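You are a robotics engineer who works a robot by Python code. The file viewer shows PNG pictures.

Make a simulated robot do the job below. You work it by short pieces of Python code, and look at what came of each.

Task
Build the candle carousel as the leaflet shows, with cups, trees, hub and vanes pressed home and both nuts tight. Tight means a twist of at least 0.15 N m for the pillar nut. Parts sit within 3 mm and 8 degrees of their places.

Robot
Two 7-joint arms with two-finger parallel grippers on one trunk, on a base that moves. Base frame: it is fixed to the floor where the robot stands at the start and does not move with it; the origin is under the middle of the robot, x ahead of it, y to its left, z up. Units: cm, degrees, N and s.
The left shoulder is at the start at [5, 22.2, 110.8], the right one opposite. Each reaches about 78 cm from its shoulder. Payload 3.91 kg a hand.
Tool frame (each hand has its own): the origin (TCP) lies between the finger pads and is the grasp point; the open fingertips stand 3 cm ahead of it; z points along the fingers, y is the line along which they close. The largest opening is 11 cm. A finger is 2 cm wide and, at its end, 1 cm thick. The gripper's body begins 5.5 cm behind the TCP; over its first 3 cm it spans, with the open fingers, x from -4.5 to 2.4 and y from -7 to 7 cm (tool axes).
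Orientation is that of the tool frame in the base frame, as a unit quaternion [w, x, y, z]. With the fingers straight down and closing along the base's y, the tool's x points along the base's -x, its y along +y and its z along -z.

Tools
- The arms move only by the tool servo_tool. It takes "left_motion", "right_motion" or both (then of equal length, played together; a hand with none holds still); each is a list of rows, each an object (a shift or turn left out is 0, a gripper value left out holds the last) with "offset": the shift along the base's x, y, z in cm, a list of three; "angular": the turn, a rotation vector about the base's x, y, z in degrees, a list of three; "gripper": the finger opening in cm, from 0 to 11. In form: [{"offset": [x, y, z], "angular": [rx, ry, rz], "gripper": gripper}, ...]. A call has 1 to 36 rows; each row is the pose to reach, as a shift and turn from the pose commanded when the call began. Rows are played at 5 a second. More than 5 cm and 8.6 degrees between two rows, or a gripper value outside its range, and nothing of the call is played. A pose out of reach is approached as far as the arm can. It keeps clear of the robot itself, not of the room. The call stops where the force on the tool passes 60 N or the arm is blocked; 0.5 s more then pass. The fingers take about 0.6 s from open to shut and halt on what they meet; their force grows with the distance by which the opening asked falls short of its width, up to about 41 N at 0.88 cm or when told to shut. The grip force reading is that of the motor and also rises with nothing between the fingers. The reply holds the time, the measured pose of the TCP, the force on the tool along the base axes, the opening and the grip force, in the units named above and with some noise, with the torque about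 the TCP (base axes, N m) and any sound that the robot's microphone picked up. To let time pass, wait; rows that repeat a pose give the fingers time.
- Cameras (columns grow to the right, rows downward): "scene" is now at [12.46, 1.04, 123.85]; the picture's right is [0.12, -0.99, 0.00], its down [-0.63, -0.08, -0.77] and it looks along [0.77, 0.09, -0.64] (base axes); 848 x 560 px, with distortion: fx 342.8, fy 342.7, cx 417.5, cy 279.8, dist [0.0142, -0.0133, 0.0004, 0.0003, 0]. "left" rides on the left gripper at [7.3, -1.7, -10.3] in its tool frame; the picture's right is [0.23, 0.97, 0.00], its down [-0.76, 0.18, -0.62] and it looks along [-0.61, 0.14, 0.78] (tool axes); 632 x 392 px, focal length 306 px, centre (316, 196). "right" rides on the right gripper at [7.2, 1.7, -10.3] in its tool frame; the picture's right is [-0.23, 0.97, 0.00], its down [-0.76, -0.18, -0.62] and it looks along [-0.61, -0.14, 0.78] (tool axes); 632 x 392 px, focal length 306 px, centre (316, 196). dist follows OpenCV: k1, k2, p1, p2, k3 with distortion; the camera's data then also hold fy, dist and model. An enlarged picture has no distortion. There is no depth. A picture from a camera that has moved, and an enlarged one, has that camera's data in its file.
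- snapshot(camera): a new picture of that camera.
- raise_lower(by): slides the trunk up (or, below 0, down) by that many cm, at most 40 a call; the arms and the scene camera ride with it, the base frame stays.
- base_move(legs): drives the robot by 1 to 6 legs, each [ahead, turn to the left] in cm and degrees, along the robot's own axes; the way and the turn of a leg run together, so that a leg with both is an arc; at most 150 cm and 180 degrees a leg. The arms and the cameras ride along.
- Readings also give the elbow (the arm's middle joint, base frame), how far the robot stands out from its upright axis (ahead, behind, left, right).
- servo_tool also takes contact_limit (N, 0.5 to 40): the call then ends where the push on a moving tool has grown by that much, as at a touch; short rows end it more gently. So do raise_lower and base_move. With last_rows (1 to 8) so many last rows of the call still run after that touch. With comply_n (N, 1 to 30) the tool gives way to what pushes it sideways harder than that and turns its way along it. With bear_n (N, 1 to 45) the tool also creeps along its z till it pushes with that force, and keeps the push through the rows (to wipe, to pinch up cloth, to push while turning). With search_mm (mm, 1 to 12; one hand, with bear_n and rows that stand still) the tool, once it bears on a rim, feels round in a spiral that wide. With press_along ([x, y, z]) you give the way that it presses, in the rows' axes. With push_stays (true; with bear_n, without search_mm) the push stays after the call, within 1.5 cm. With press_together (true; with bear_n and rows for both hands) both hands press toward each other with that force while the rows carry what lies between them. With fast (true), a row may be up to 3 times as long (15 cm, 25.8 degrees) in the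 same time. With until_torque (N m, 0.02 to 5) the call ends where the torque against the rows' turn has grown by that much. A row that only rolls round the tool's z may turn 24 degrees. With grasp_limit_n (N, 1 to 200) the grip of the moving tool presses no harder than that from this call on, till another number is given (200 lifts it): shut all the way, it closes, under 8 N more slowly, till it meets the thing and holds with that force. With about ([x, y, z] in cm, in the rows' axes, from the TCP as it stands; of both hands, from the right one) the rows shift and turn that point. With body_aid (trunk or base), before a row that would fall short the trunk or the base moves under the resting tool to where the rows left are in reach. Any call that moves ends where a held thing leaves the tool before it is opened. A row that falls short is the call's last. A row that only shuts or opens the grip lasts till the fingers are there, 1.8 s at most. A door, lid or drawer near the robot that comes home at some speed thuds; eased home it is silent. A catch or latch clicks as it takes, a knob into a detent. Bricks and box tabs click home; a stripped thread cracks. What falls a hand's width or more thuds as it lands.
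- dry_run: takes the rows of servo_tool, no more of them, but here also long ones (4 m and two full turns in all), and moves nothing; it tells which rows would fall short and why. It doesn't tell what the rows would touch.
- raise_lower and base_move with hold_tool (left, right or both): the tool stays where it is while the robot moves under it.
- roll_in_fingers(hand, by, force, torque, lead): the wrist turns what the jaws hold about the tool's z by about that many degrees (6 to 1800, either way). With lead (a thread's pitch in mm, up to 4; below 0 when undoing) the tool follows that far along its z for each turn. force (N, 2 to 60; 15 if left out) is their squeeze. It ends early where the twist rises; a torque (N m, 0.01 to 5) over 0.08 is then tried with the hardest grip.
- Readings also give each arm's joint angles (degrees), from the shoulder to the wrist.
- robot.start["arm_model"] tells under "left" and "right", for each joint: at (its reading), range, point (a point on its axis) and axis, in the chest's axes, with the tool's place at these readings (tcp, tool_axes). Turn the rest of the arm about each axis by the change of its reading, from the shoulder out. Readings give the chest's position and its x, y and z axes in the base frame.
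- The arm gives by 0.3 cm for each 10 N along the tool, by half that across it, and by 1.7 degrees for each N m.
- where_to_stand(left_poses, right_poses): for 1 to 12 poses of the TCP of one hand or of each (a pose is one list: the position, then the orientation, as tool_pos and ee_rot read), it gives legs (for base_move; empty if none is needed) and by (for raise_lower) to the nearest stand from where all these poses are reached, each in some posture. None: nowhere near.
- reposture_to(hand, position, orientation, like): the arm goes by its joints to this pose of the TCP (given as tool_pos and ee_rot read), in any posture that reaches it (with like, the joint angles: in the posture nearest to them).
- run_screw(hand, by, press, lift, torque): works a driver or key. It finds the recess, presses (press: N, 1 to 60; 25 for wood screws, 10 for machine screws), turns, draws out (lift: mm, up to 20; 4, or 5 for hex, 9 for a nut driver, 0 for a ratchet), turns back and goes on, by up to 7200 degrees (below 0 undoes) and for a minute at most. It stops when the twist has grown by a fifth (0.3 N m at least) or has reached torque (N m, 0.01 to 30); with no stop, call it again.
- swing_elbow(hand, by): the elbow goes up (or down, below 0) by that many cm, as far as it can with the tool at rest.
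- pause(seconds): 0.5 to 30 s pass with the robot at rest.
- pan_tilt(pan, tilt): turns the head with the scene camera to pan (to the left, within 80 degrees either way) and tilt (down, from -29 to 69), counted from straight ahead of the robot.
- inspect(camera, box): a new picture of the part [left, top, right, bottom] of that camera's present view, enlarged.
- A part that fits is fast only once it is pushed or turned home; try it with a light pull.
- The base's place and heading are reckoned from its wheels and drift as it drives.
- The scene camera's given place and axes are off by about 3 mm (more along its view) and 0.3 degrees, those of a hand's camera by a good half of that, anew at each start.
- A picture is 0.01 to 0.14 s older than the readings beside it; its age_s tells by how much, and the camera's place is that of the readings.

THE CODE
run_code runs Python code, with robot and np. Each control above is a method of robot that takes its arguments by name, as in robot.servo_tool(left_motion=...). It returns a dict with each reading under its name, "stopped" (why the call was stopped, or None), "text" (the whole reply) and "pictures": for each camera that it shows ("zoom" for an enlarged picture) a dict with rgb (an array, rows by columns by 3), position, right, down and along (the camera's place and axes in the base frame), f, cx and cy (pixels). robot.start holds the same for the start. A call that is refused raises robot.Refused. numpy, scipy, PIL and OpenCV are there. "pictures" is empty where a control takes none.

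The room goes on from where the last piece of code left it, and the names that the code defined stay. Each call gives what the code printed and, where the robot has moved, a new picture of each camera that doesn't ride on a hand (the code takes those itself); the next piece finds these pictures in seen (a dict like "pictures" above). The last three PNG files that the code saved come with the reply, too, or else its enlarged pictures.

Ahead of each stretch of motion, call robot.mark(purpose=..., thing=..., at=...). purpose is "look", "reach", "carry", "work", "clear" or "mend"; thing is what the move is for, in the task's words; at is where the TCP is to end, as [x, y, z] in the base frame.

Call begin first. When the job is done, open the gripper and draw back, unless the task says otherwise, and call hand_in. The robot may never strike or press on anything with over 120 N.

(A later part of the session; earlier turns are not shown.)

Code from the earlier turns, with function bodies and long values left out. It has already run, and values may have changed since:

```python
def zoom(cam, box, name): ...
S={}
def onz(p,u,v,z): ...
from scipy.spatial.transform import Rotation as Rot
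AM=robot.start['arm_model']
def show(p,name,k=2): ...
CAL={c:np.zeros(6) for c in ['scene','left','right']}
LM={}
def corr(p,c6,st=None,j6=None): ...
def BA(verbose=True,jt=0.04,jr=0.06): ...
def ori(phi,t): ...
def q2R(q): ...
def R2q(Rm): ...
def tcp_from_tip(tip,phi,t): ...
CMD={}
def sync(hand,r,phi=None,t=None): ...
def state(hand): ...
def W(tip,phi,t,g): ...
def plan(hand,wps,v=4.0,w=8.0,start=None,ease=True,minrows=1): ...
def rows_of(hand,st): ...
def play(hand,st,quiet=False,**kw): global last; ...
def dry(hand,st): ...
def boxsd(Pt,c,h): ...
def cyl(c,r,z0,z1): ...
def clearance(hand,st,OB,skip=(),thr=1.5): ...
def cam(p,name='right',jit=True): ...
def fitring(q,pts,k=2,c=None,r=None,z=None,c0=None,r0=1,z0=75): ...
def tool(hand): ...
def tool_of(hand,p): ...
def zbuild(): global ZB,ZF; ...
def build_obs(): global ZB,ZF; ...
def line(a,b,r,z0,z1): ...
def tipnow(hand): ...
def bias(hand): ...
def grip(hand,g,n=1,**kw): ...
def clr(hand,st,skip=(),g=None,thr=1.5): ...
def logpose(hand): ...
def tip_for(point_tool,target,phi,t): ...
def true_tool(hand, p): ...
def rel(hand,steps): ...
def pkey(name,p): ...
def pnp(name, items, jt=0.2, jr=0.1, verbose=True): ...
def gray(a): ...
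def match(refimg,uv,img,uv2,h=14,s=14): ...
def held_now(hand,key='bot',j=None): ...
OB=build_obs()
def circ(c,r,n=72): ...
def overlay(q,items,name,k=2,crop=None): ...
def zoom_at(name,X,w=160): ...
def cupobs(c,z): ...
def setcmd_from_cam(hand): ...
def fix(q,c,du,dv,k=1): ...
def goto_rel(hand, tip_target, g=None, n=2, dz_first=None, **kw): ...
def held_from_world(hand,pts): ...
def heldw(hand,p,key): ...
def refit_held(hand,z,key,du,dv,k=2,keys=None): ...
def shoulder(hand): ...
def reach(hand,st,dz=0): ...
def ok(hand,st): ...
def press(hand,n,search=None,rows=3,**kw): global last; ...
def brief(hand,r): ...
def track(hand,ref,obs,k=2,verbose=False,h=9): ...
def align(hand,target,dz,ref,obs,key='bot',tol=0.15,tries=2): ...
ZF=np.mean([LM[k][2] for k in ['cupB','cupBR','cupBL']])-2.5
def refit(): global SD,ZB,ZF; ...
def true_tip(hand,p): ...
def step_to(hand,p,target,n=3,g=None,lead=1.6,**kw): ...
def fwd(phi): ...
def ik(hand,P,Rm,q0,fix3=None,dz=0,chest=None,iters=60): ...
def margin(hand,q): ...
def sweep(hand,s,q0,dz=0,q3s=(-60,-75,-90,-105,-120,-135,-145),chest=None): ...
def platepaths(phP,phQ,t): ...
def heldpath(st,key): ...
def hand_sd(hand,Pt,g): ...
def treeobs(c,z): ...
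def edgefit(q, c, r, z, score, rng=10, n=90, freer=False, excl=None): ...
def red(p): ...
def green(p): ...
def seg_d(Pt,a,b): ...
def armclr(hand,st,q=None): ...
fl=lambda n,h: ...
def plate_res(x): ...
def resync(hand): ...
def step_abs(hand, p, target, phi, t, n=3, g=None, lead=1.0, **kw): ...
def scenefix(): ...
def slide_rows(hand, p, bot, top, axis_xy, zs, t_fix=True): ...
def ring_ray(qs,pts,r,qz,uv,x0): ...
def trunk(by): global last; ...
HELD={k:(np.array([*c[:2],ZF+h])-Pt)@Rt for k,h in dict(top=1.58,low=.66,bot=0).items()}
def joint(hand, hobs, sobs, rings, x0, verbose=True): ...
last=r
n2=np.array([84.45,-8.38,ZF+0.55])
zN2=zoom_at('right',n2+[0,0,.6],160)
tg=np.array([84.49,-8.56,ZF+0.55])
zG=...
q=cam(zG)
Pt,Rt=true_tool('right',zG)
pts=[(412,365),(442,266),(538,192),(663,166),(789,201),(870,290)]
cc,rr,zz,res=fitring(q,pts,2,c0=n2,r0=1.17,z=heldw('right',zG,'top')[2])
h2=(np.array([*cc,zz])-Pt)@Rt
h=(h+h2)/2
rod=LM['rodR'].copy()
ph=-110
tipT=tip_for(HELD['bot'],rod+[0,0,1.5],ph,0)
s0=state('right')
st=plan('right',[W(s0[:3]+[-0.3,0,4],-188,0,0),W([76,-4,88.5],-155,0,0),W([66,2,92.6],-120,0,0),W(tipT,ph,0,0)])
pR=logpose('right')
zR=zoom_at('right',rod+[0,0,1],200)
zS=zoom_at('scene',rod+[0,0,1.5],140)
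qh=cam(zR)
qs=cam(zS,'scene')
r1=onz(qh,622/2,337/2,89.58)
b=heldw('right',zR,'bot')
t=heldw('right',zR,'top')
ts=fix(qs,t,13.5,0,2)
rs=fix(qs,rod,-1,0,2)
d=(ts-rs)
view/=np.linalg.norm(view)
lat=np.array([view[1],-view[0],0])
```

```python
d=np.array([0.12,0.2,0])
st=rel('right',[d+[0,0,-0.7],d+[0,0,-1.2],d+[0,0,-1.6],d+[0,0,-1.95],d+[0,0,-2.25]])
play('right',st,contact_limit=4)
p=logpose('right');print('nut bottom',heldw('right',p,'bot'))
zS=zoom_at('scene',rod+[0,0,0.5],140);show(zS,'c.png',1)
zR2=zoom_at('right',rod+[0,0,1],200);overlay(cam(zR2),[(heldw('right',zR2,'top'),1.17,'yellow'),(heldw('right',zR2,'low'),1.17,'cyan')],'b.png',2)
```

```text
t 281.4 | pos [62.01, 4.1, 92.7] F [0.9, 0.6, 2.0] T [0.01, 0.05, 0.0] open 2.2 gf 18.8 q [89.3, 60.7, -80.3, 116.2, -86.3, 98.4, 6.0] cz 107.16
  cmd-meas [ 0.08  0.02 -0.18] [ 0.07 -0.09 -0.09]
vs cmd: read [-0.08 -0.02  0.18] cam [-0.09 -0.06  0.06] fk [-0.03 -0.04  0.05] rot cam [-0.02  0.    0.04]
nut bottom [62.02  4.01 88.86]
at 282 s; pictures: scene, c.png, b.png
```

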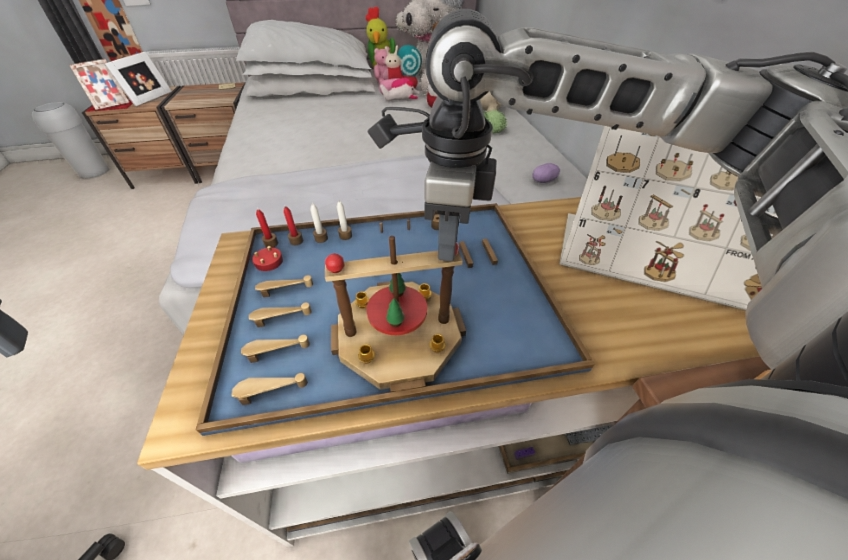

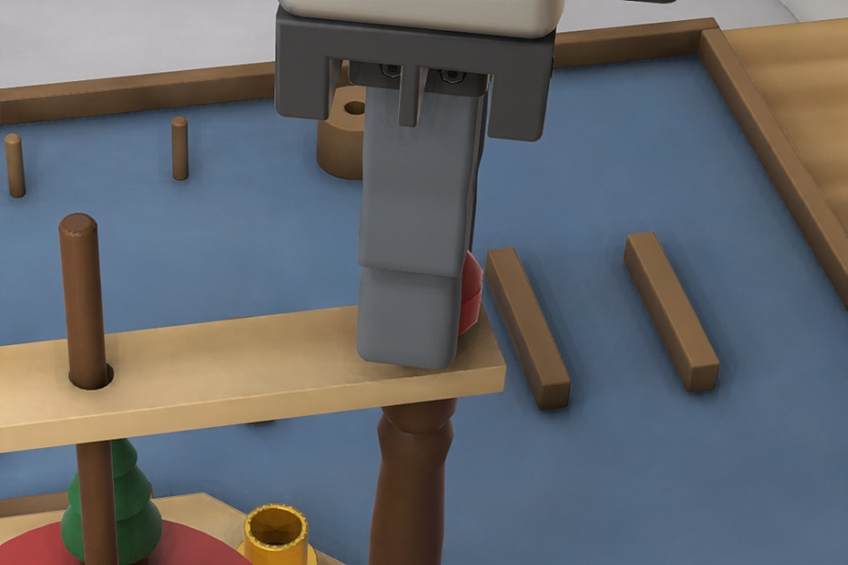

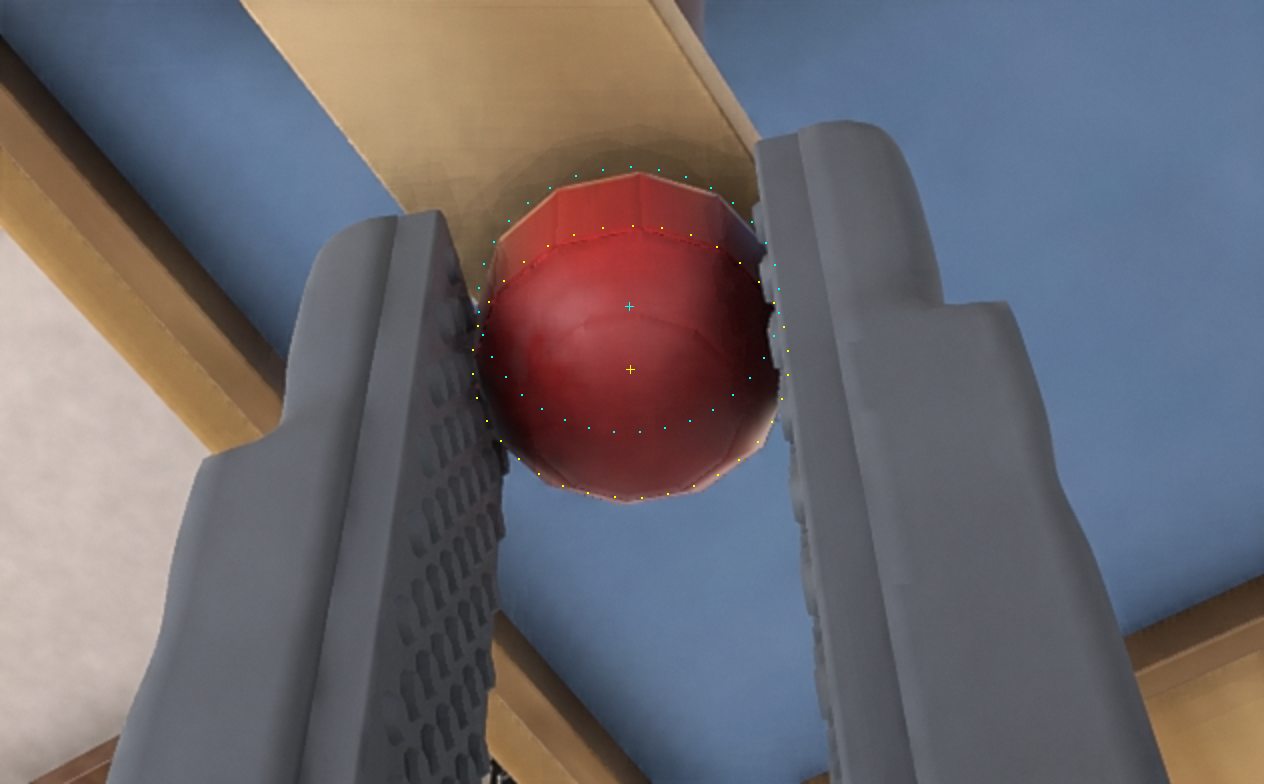

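```python
robot.mark(purpose='work',thing='second pillar nut',at=[62.0,4.0,92.3])
r=robot.roll_in_fingers(hand='right',by=1500,force=20,torque=0.22,lead=1.0);last=r;brief('right',r)
zS=zoom_at('scene',[61.3,11.4,89.5],200);show(zS,'c.png',2)
zR2=zoom_at('right',rod+[0,0,1],200);show(zR2,'b.png',2)
```

```text
t 351.6 | pos [62.02, 3.83, 92.29] F [0.0, 0.1, 0.2] T [0.02, 0.01, -0.04] open 3.49 gf 0.0 q [65.7, 56.7, -52.2, 117.1, -94.5, 110.2, 8.5] cz 107.16
  >> ['fingers rolled: 1081.0', 'strokes: 9', 'stopped: the twist at the wrist rose to the torque asked for']
at 352 s; pictures: scene, c.png, b.png
```

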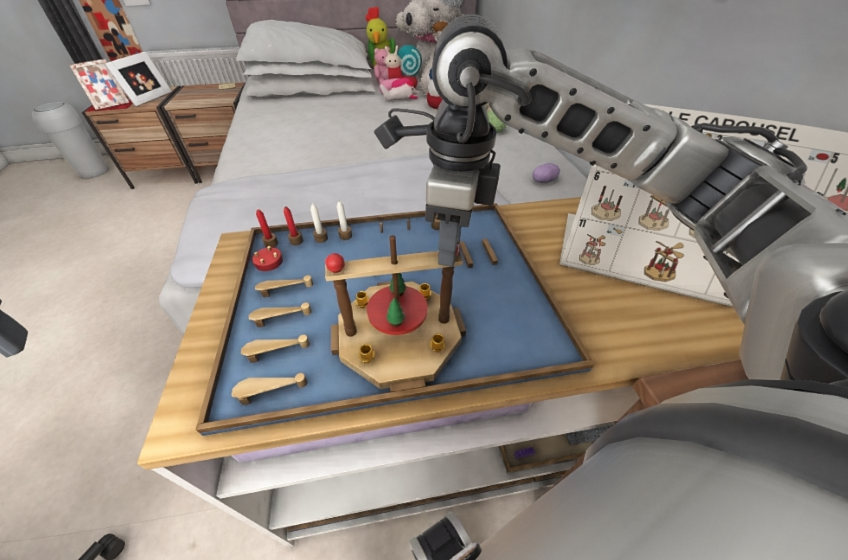

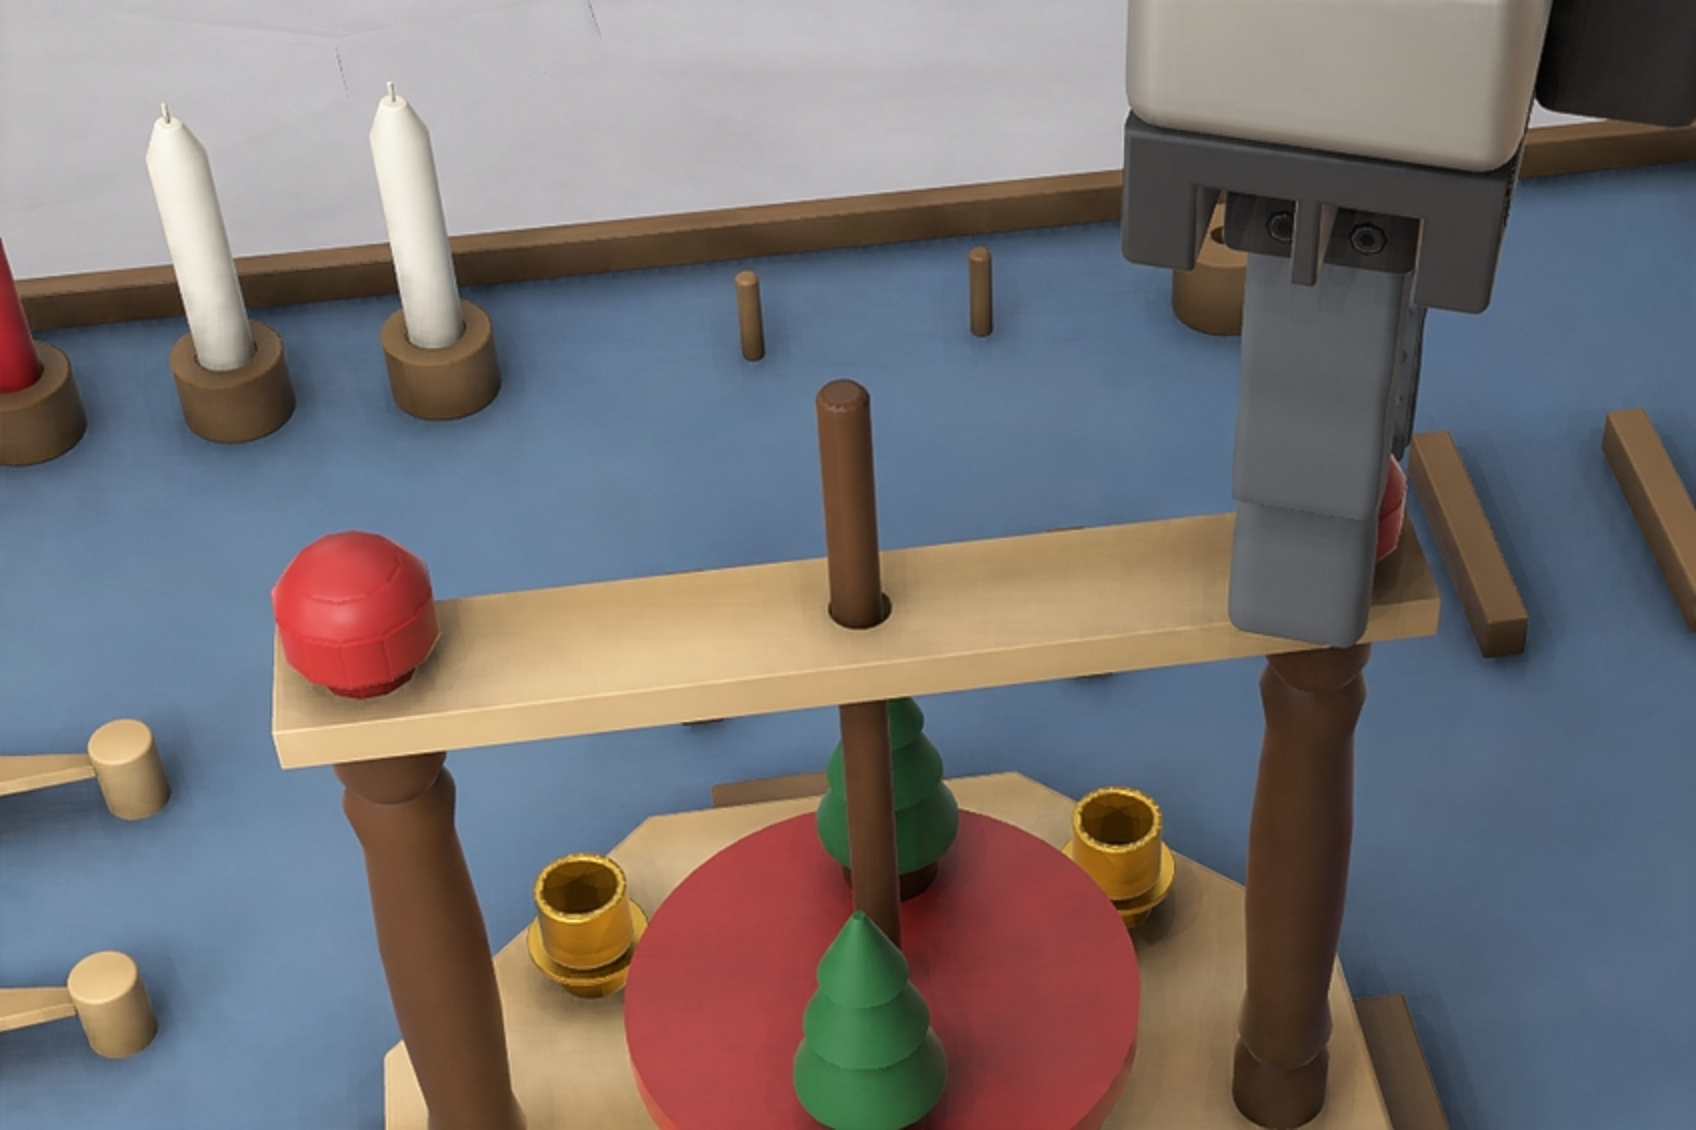

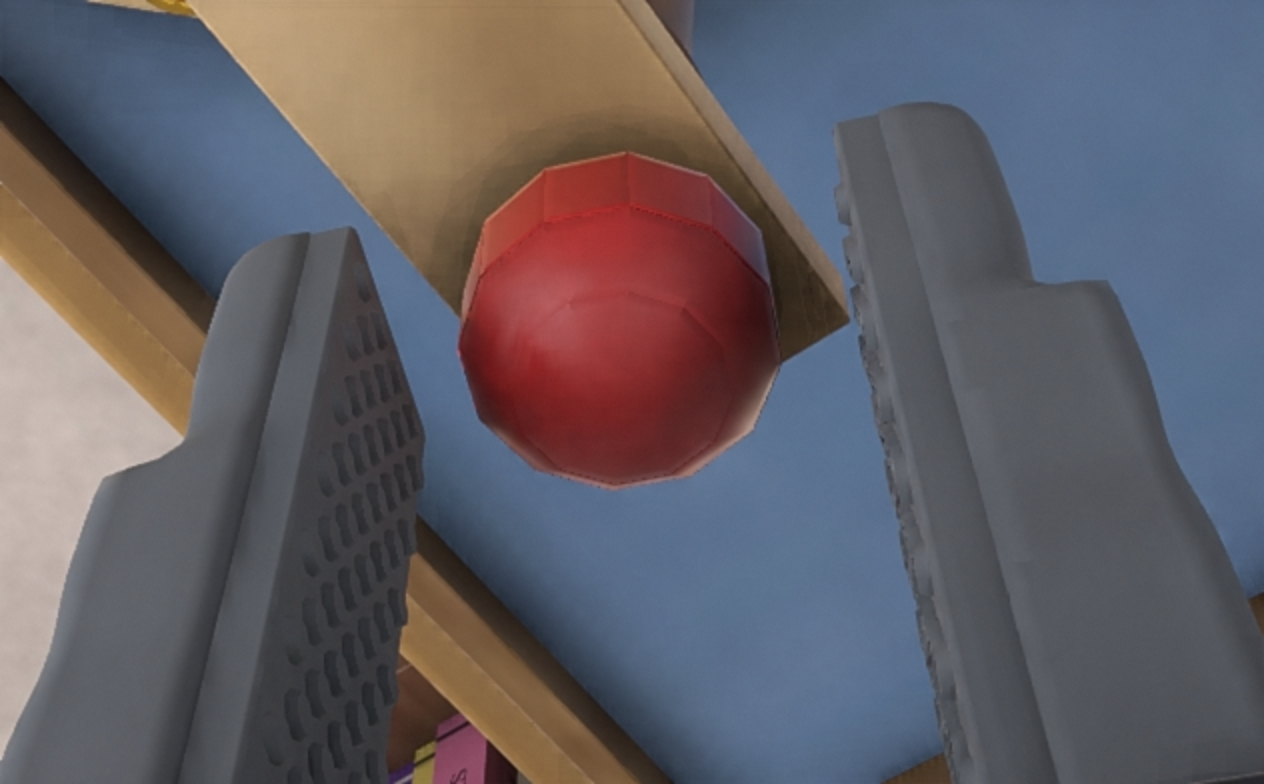

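```python
logpose('right');sync('right',last,phi=-110);resync('right');CMD['right']['g']=3.5;print(state('right'))
OB['nutR']=cyl(LM['rodR'],1.2,88.7,90.9)
q=cam(pR);c0=np.array([16.2,10.1]);hd=np.radians(25.3);B=np.array([[np.cos(hd),np.sin(hd)],[-np.sin(hd),np.cos(hd)]])
for nm,(u,v,z) in dict(wheelR=(410,262,3),wheelR2=(436,235,3),legtip=(345,120,10),wheelL=(165,110,5),tipL=(262,98,10)).items():
    w=onz(q,u/2,v/2,z);b=B@(w[:2]-c0);print(nm,w,'body',b,'r',np.hypot(*b))
pl=robot.snapshot(camera='left')['pictures']['left'];show(pl,'a.png',2)
pr=robot.snapshot(camera='right')['pictures']['right'];show(pr,'b.png',2)
show(S['scene'] if 'scene' in S else robot.start['pictures']['scene'],'c.png',2)
print(robot.start['text'][:1500])
```

```text
vs cmd: read [-0.07 -0.29 -0.23] cam [-0.22 -0.22 -0.23] fk [-0.09 -0.3  -0.34] rot cam [ 0.88 -0.31 -2.99]
[  62.02    3.87   89.24 -113.03   -0.83    3.5 ]
wheelR [  5.36 -15.94   3.  ] body [-20.93 -18.91] r 28.205613130600412
wheelR2 [ 12.92 -14.02   3.  ] body [-13.27 -20.41] r 24.3426450052123
legtip [16.28  8.06 10.  ] body [-0.79 -1.88] r 2.037777983782448
wheelL [-9.54 21.87  5.  ] body [-18.24  21.64] r 28.30165814215945
tipL [ 7.93 15.86 10.  ] body [-5.01  8.74] r 10.079585167695058
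t: 0.0
left_tool_pos: [35.74, 18.87, 107.9]
left_ee_rot: [0.0, -0.001, 1.0, 0.0]
left_wrist_force: [0.3, -0.1, -0.2]
left_torque: [-0.01, -0.02, 0.04]
left_opening: 11.02
left_grasp_force: 0.1
left_joint angles: [122.4, 50.7, -95.5, 115.2, 117.0, -99.0, 65.6]
left_elbow: [22.37, 44.04, 121.47]
right_tool_pos: [38.22, -13.18, 107.69]
right_ee_rot: [0.0, 0.0, 1.0, 0.0]
right_wrist_force: [0.0, 0.3, -0.1]
right_torque: [0.0, 0.03, 0.02]
right_opening: 10.99
right_grasp_force: 0.0
right_joint angles: [95.3, 35.1, -64.9, 107.5, -76.3, 115.2, -103.5]
right_elbow: [30.11, -37.65, 114.01]
trunk travel left (down, up): [-35.0, 13.2]
robot x, y, heading: [0.09, 0.05, 0.1]
stands out: [42.6, 29.3, 50.1, 44.6]
chest position: [-0.02, 0.04, 110.72]
chest axes: [[1.0, 0.0, 0.0], [0.0, 1.0, 0.0], [0.0, 0.0, 1.0]]
head pan, tilt: [7.0, 39.5]
at 352 s; pictures: a.png, b.png, c.png
```

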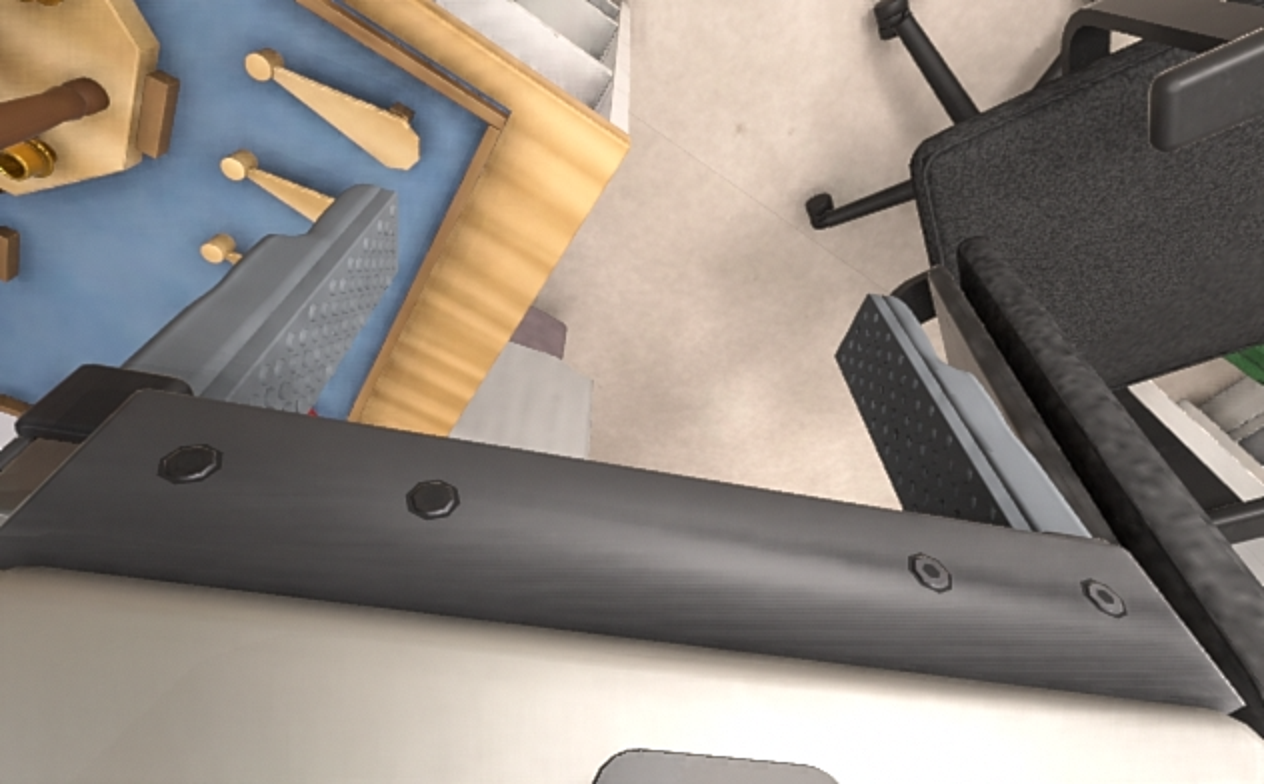

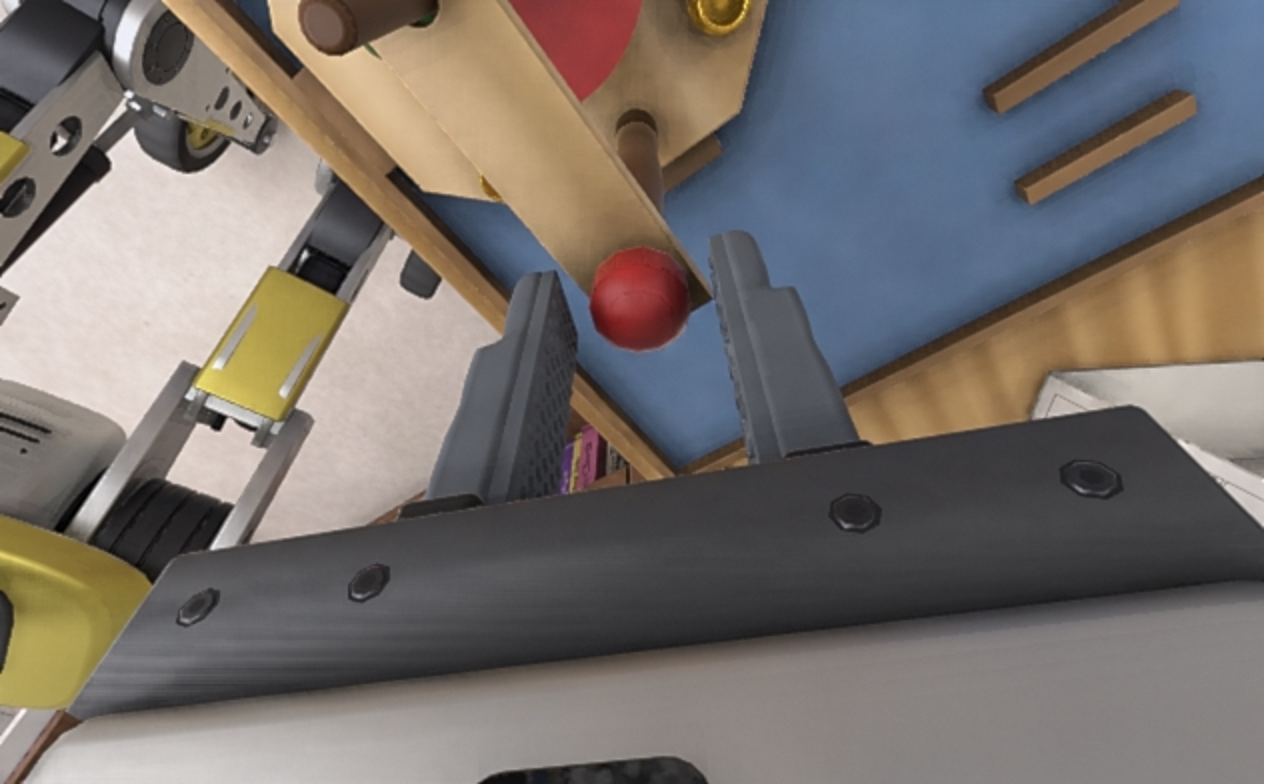

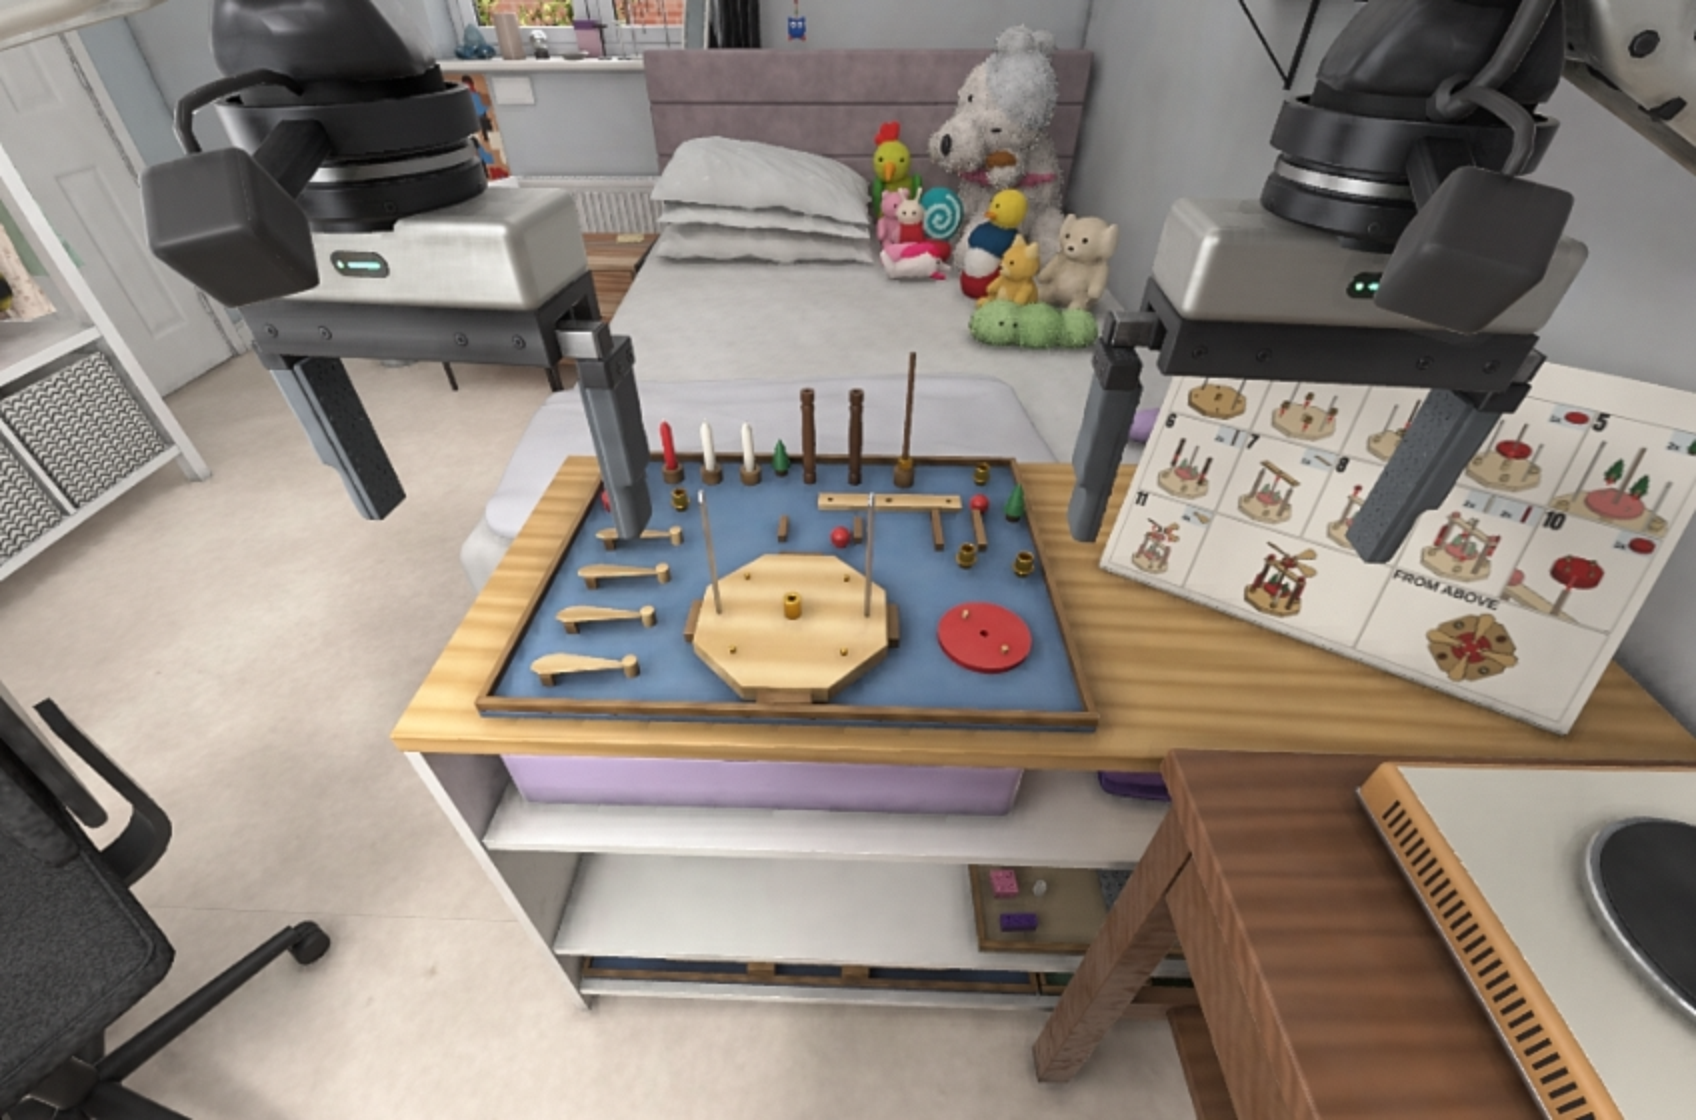

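```python
ps=robot.snapshot(camera='scene')['pictures']['scene'];show(ps,'c.png',2)
for z in (20,30,40,50):
    w=onz(corr(ps,CAL['scene']),875/2,1070/2,z);w2=onz(cam(pr),165/2,520/2,z);w3=onz(cam(pr),265/2,340/2,z)
    print(z,'scene thing',w,'body',B@(w[:2]-c0),'| hand joint',w2,B@(w2[:2]-c0),'shin',B@(w3[:2]-c0))
def pose(tip,phi,t):
    qq=Rot.from_matrix(ori(phi,t)).as_quat();return [*map(float,tcp_from_tip(tip,phi,t)),float(qq[3]),*map(float,qq[:3])]
P=[pose([88.1,21.6,78.2],180,0),pose([86.7,37.1,78.2],180,0),pose([80.9,36.4,73.2],180,0),pose([67.1,6.5,81.4],180,0),pose([55.6,16.2,81.4],180,-12),pose([53.6,25.8,73.2],180,0),pose([61.3,11.4,96],180,0)]
print(robot.where_to_stand(left_poses=P)['text'])
print(robot.where_to_stand(right_poses=P)['text'])
```

```text
20 scene thing [41.43  5.27 20.  ] body [ 20.74 -15.15] | hand joint [-66.62 -23.71  20.  ] [-89.32   4.82] shin [-32.7   -1.37]
30 scene thing [40.03  5.85 30.  ] body [ 19.72 -14.03] | hand joint [-50.61 -19.6   30.  ] [-73.1   1.7] shin [-23.33  -3.74]
40 scene thing [38.63  6.42 40.  ] body [ 18.7  -12.91] | hand joint [-34.61 -15.48  40.  ] [-56.87  -1.41] shin [-13.96  -6.11]
50 scene thing [37.22  7.   50.  ] body [ 17.68 -11.78] | hand joint [-18.61 -11.37  50.  ] [-40.64  -4.53] shin [-4.59 -8.48]
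legs: [[0.0, 71.6], [23.72, 0.0], [0.0, -161.6]]
by: 0.0
legs: [[0.0, 71.6], [23.72, 0.0], [0.0, -11.6]]
by: 0.0
at 352 s; pictures: scene, c.png
```

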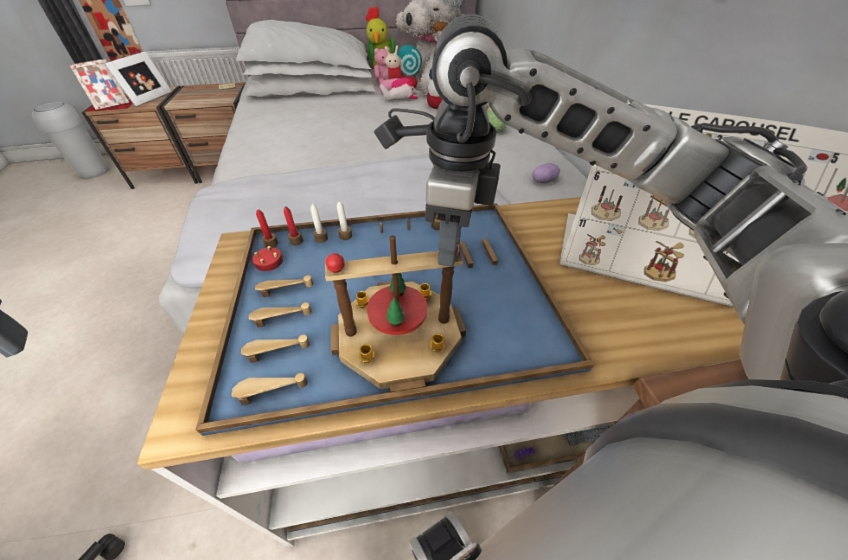

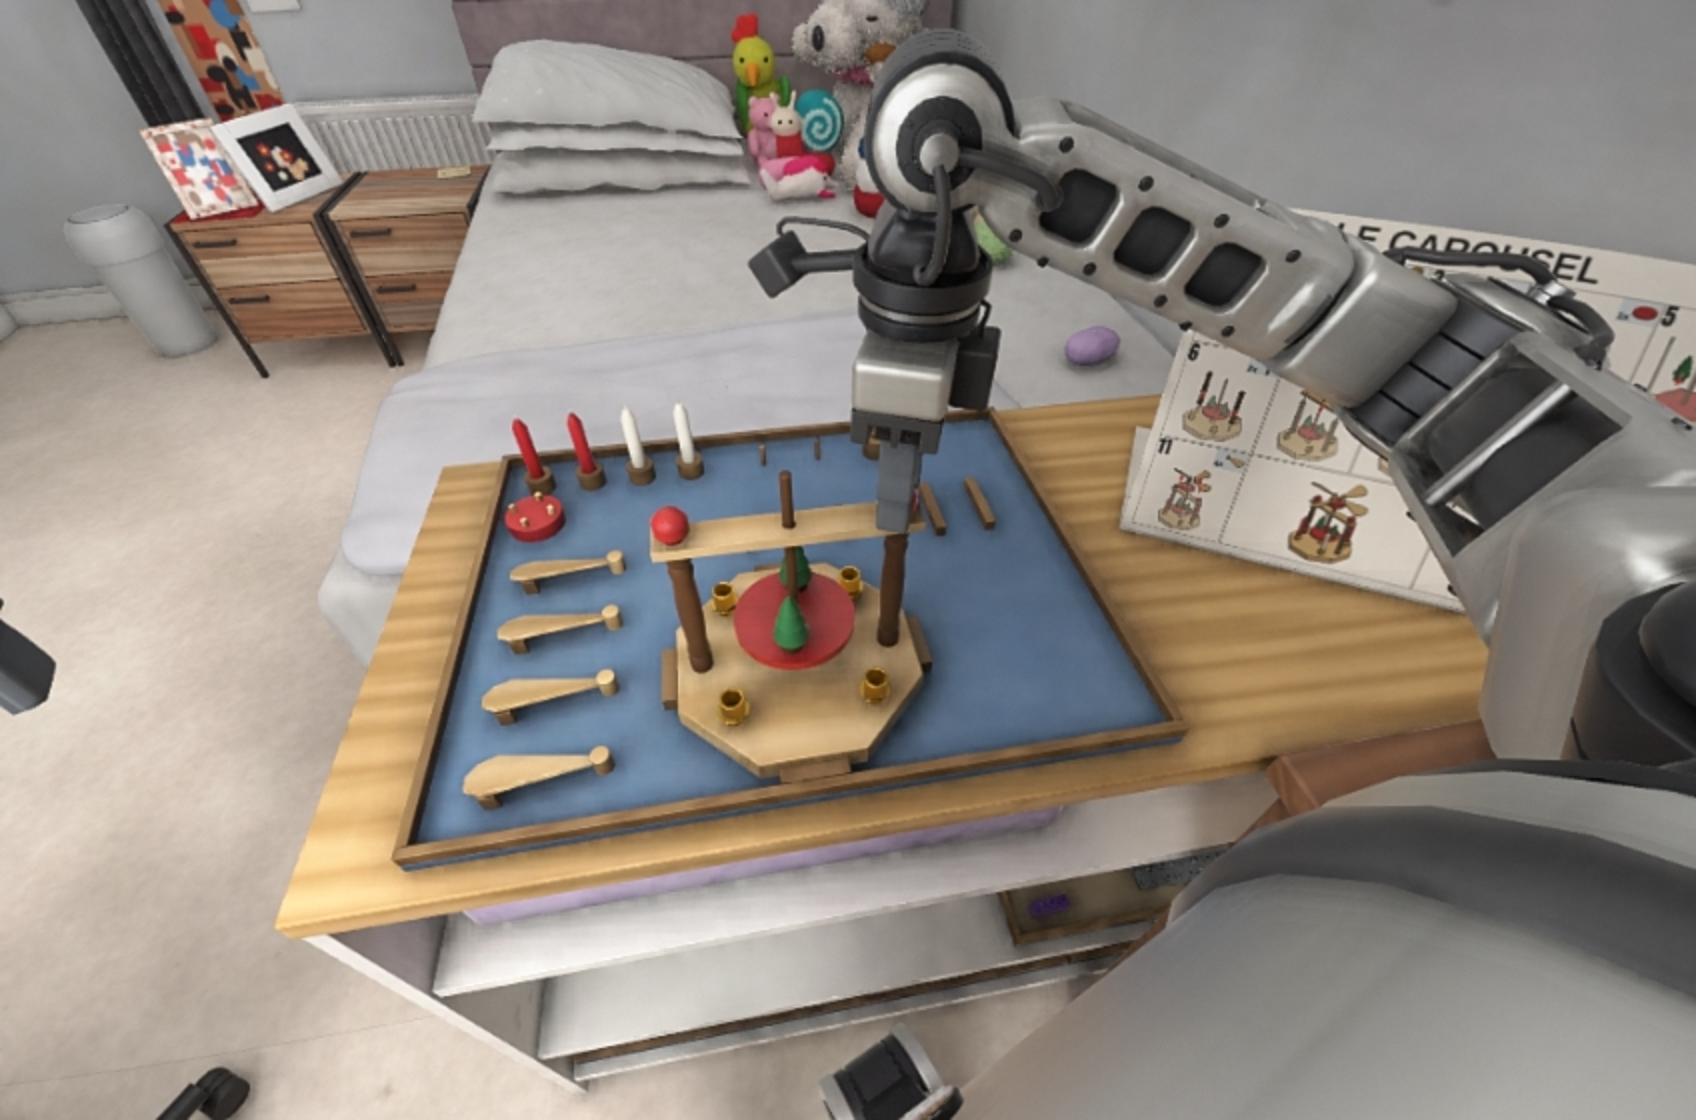

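```python
qs=corr(ps,CAL['scene'])
for nm,(u,v,z) in dict(shelfcorner=(580,1090,0),shelfedge=(830,1045,0),shelfedge5=(830,1030,5),topL=(277,922,72.3),topR=(1270,760,72.3),toe=(893,1026,8),toe15=(893,1026,15),toe2=(822,1082,8),toe3=(965,1100,8)).items():
    w=onz(qs,u/2,v/2,z);print(nm,w,'r',np.hypot(*(w[:2]-c0)).round(1))
print(last['right_elbow'],last['left_elbow'])
def chest(h,z=107,c=c0):
    a=np.radians(h);return (np.array([c[0],c[1],z]),np.array([[np.cos(a),-np.sin(a),0],[np.sin(a),np.cos(a),0],[0,0,1]]))
rng=np.array(AM['left']['range'])
T=dict(c4=([88.1,21.6,78.2],180,-10),c3=([87.6,26.8,78.2],180,-5),c2=([87.15,32,78.2],180,-5),c1=([86.7,37.1,78.2],180,-10),hub=([80.9,36.4,73.2],180,0),kFR=([67.1,6.5,81.4],180,-5),kFL=([66.2,17.1,81.4],180,-5),kNL=([55.6,16.2,81.4],180,-10),kNLup=([55.6,16.2,86],180,-10),kNR=([56.5,5.6,81.4],180,-10),v1=([53.6,25.8,73.2],90,0),v4=([73.9,27.5,73.2],90,0),top=([61.3,11.4,96],180,0))
for h in (-20,-25,-30):
    print('heading',h)
    for n,(tp,ph,t) in T.items():
        best=None
        for f3 in (-100,-90,-80,-70,-60,-50,60,70,80,90):
            q,e,el,wr=ik('left',tcp_from_tip(tp,ph,t),ori(ph,t),[90,50,f3,90,90,-90,0],fix3=f3,chest=chest(h),iters=100)
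            m=np.minimum(q-rng[:,0],rng[:,1]-q).min()
            if e<1e-3 and (best is None or m>best[0]): best=(m,q,el)
        print('  ',n,None if best is None else (round(best[0]),np.round(best[1]),np.round(best[2])))
show(robot.start['pictures']['right'],'a.png',2)
```

```text
shelfcorner [45.38 45.09  0.  ] r 45.6
shelfedge [47.66 10.19  0.  ] r 31.5
shelfedge5 [48.54 10.09  5.  ] r 32.3
topL [44.75 45.08 72.3 ] r 45.2
topR [ 50.26 -23.37  72.3 ] r 47.8
toe [47.73  1.53  8.  ] r 32.7
toe15 [46.46  2.12 15.  ] r 31.3
toe2 [42.43 11.59  8.  ] r 26.3
toe3 [39.05 -6.51  8.  ] r 28.3
[55.29, -22.48, 101.11] [17.56, 59.52, 117.43]
heading -20
   c4 (25, array([  86.,   30., -100.,   37.,   92.,  -71., -147.]), array([ 58.,  32., 105.]))
   c3 (15, array([  83.,   32.,  -90.,   29.,   88.,  -78., -157.]), array([ 58.,  33., 104.]))
   c2 (12, array([  83.,   39.,  -90.,   34.,   89.,  -78., -160.]), array([ 57.,  37., 104.]))
   c1 (14, array([  82.,   50.,  -90.,   47.,   87.,  -72., -158.]), array([ 55.,  43., 104.]))
   hub (17, array([  76.,   53.,  -90.,   53.,   90.,  -76., -155.]), array([ 54.,  44., 102.]))
   kFR (34, array([  92.,   33., -100.,   92.,   87.,  -81.,  -95.]), array([ 58.,  34., 108.]))
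   kFL (34, array([  92.,   53., -100.,  107.,   84.,  -81., -100.]), array([ 55.,  44., 107.]))
   kNL (11, array([  91.,   54., -100.,  133.,   74.,  -85.,  -75.]), array([ 54.,  44., 107.]))
   kNLup (11, array([ 101.,   54., -100.,  133.,   84.,  -87.,  -76.]), array([ 54.,  45., 110.]))
   kNR (28, array([  92.,   32., -100.,  116.,   78.,  -85.,  -69.]), array([ 58.,  33., 108.]))
   v1 (3, array([ 29.,  71., -50., 131.,  64., -87., 169.]), array([44., 53., 98.]))
   v4 (33, array([ 68.,  57., -80.,  82.,  79., -80., 139.]), array([ 52.,  46., 101.]))
   top (23, array([ 114.,   42., -100.,  105.,  109.,  -92.,  -94.]), array([ 55.,  39., 116.]))
heading -25
   c4 (30, array([  86.,   41., -100.,   48.,   90.,  -71., -142.]), array([ 59.,  35., 105.]))
   c3 (21, array([  82.,   44.,  -90.,   43.,   88.,  -78., -151.]), array([ 59.,  36., 104.]))
   c2 (16, array([  82.,   51.,  -90.,   45.,   89.,  -77., -156.]), array([ 58.,  39., 104.]))
   c1 (16, array([  86.,   60., -100.,   54.,   92.,  -69., -156.]), array([ 55.,  44., 106.]))
   hub (19, array([  75.,   63.,  -90.,   60.,   91.,  -75., -153.]), array([ 54.,  45., 103.]))
   kFR (34, array([  92.,   41., -100.,   98.,   86.,  -81.,  -92.]), array([ 59.,  34., 108.]))
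   kFL (32, array([  92.,   61., -100.,  112.,   83.,  -81.,  -99.]), array([ 55.,  44., 107.]))
   kNL (7, array([  90.,   62., -100.,  137.,   73.,  -86.,  -74.]), array([ 55.,  44., 107.]))
   kNLup (6, array([ 101.,   62., -100.,  138.,   83.,  -89.,  -75.]), array([ 55.,  45., 110.]))
   kNR (23, array([  92.,   38., -100.,  121.,   77.,  -86.,  -66.]), array([ 60.,  33., 107.]))
   v1 (-1, array([ 24.,  80., -50., 134.,  66., -79., 173.]), array([ 46.,  53., 102.]))
   v4 (32, array([ 59.,  65., -70.,  87.,  78., -81., 140.]), array([ 53.,  46., 100.]))
   top (21, array([ 115.,   50., -100.,  110.,  108.,  -94.,  -92.]), array([ 56.,  40., 116.]))
heading -30
   c4 (34, array([  87.,   51., -100.,   57.,   88.,  -71., -138.]), array([ 60.,  36., 106.]))
   c3 (24, array([  82.,   55.,  -90.,   51.,   88.,  -77., -148.]), array([ 59.,  38., 104.]))
   c2 (19, array([  81.,   61.,  -90.,   53.,   89.,  -77., -153.]), array([ 58.,  40., 104.]))
   c1 (18, array([  86.,   70., -100.,   60.,   91.,  -69., -154.]), array([ 56.,  44., 106.]))
   hub (20, array([  66.,   71.,  -80.,   65.,   89.,  -75., -152.]), array([ 55.,  45., 103.]))
   kFR (33, array([  92.,   49., -100.,  103.,   85.,  -82.,  -90.]), array([ 60.,  34., 108.]))
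   kFL (28, array([  92.,   70., -100.,  116.,   82.,  -82.,  -98.]), array([ 56.,  44., 107.]))
   kNL (3, array([  90.,   69., -100.,  141.,   72.,  -87.,  -72.]), array([ 56.,  44., 107.]))
   kNLup (2, array([ 101.,   70., -100.,  142.,   83.,  -90.,  -73.]), array([ 56.,  44., 109.]))
   kNR (19, array([  91.,   45., -100.,  125.,   76.,  -86.,  -64.]), array([ 61.,  33., 107.]))
   v1 (-4, array([  69.,   91., -100.,  138.,   66.,  -69.,  176.]), array([ 48.,  52., 106.]))
   v4 (31, array([ 41.,  71., -50.,  91.,  75., -83., 141.]), array([53., 47., 99.]))
   top (19, array([ 116.,   58., -100.,  114.,  108.,  -96.,  -89.]), array([ 57.,  40., 115.]))
at 352 s; pictures: a.png
```

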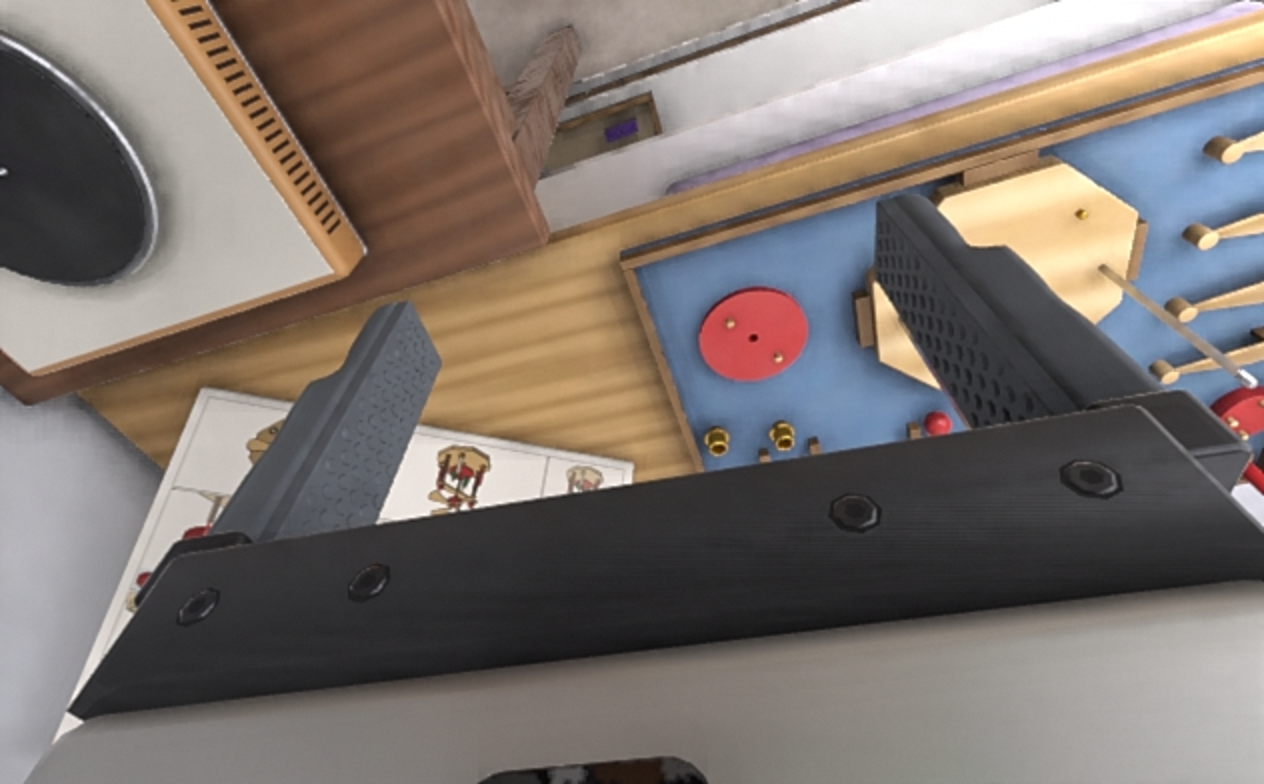

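```python
for z in (10,15,20,25,30,35,40):
    a=B@(onz(cam(pr),168/2,50/2,z)[:2]-c0);b=B@(onz(qs,832/2,1100/2,z)[:2]-c0);t1=B@(onz(qs,893/2,1026/2,z)[:2]-c0);t2=B@(onz(cam(pr),265/2,140/2,z)[:2]-c0)
    print(z,'left cap',a,'right cap',b,'outer front corner',t1,round(np.hypot(*t1),1),'left foot tip',t2)
zz=zoom('scene',[370,470,520,560],'a.png');show(zz,'a.png',1)
zz=zoom('right',[0,0,260,170],'b.png');show(zz,'b.png',2)
```

```text
10 left cap [-1.56 23.24] right cap [21.89 -9.95] outer front corner [ 24.59 -20.91] 32.3 left foot tip [-6.31  9.56]
15 left cap [ 0.94 20.85] right cap [21.37 -9.68] outer front corner [ 23.95 -20.14] 31.3 left foot tip [-3.56  7.91]
20 left cap [ 3.44 18.47] right cap [20.86 -9.41] outer front corner [ 23.31 -19.37] 30.3 left foot tip [-0.81  6.27]
25 left cap [ 5.94 16.08] right cap [20.34 -9.14] outer front corner [ 22.67 -18.6 ] 29.3 left foot tip [1.95 4.62]
30 left cap [ 8.43 13.7 ] right cap [19.82 -8.86] outer front corner [ 22.03 -17.82] 28.3 left foot tip [4.7  2.97]
35 left cap [10.93 11.31] right cap [19.31 -8.59] outer front corner [ 21.39 -17.05] 27.4 left foot tip [7.46 1.33]
40 left cap [13.43  8.93] right cap [18.79 -8.32] outer front corner [ 20.75 -16.28] 26.4 left foot tip [10.21 -0.32]
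at 352 s; pictures: a.png, b.png
```

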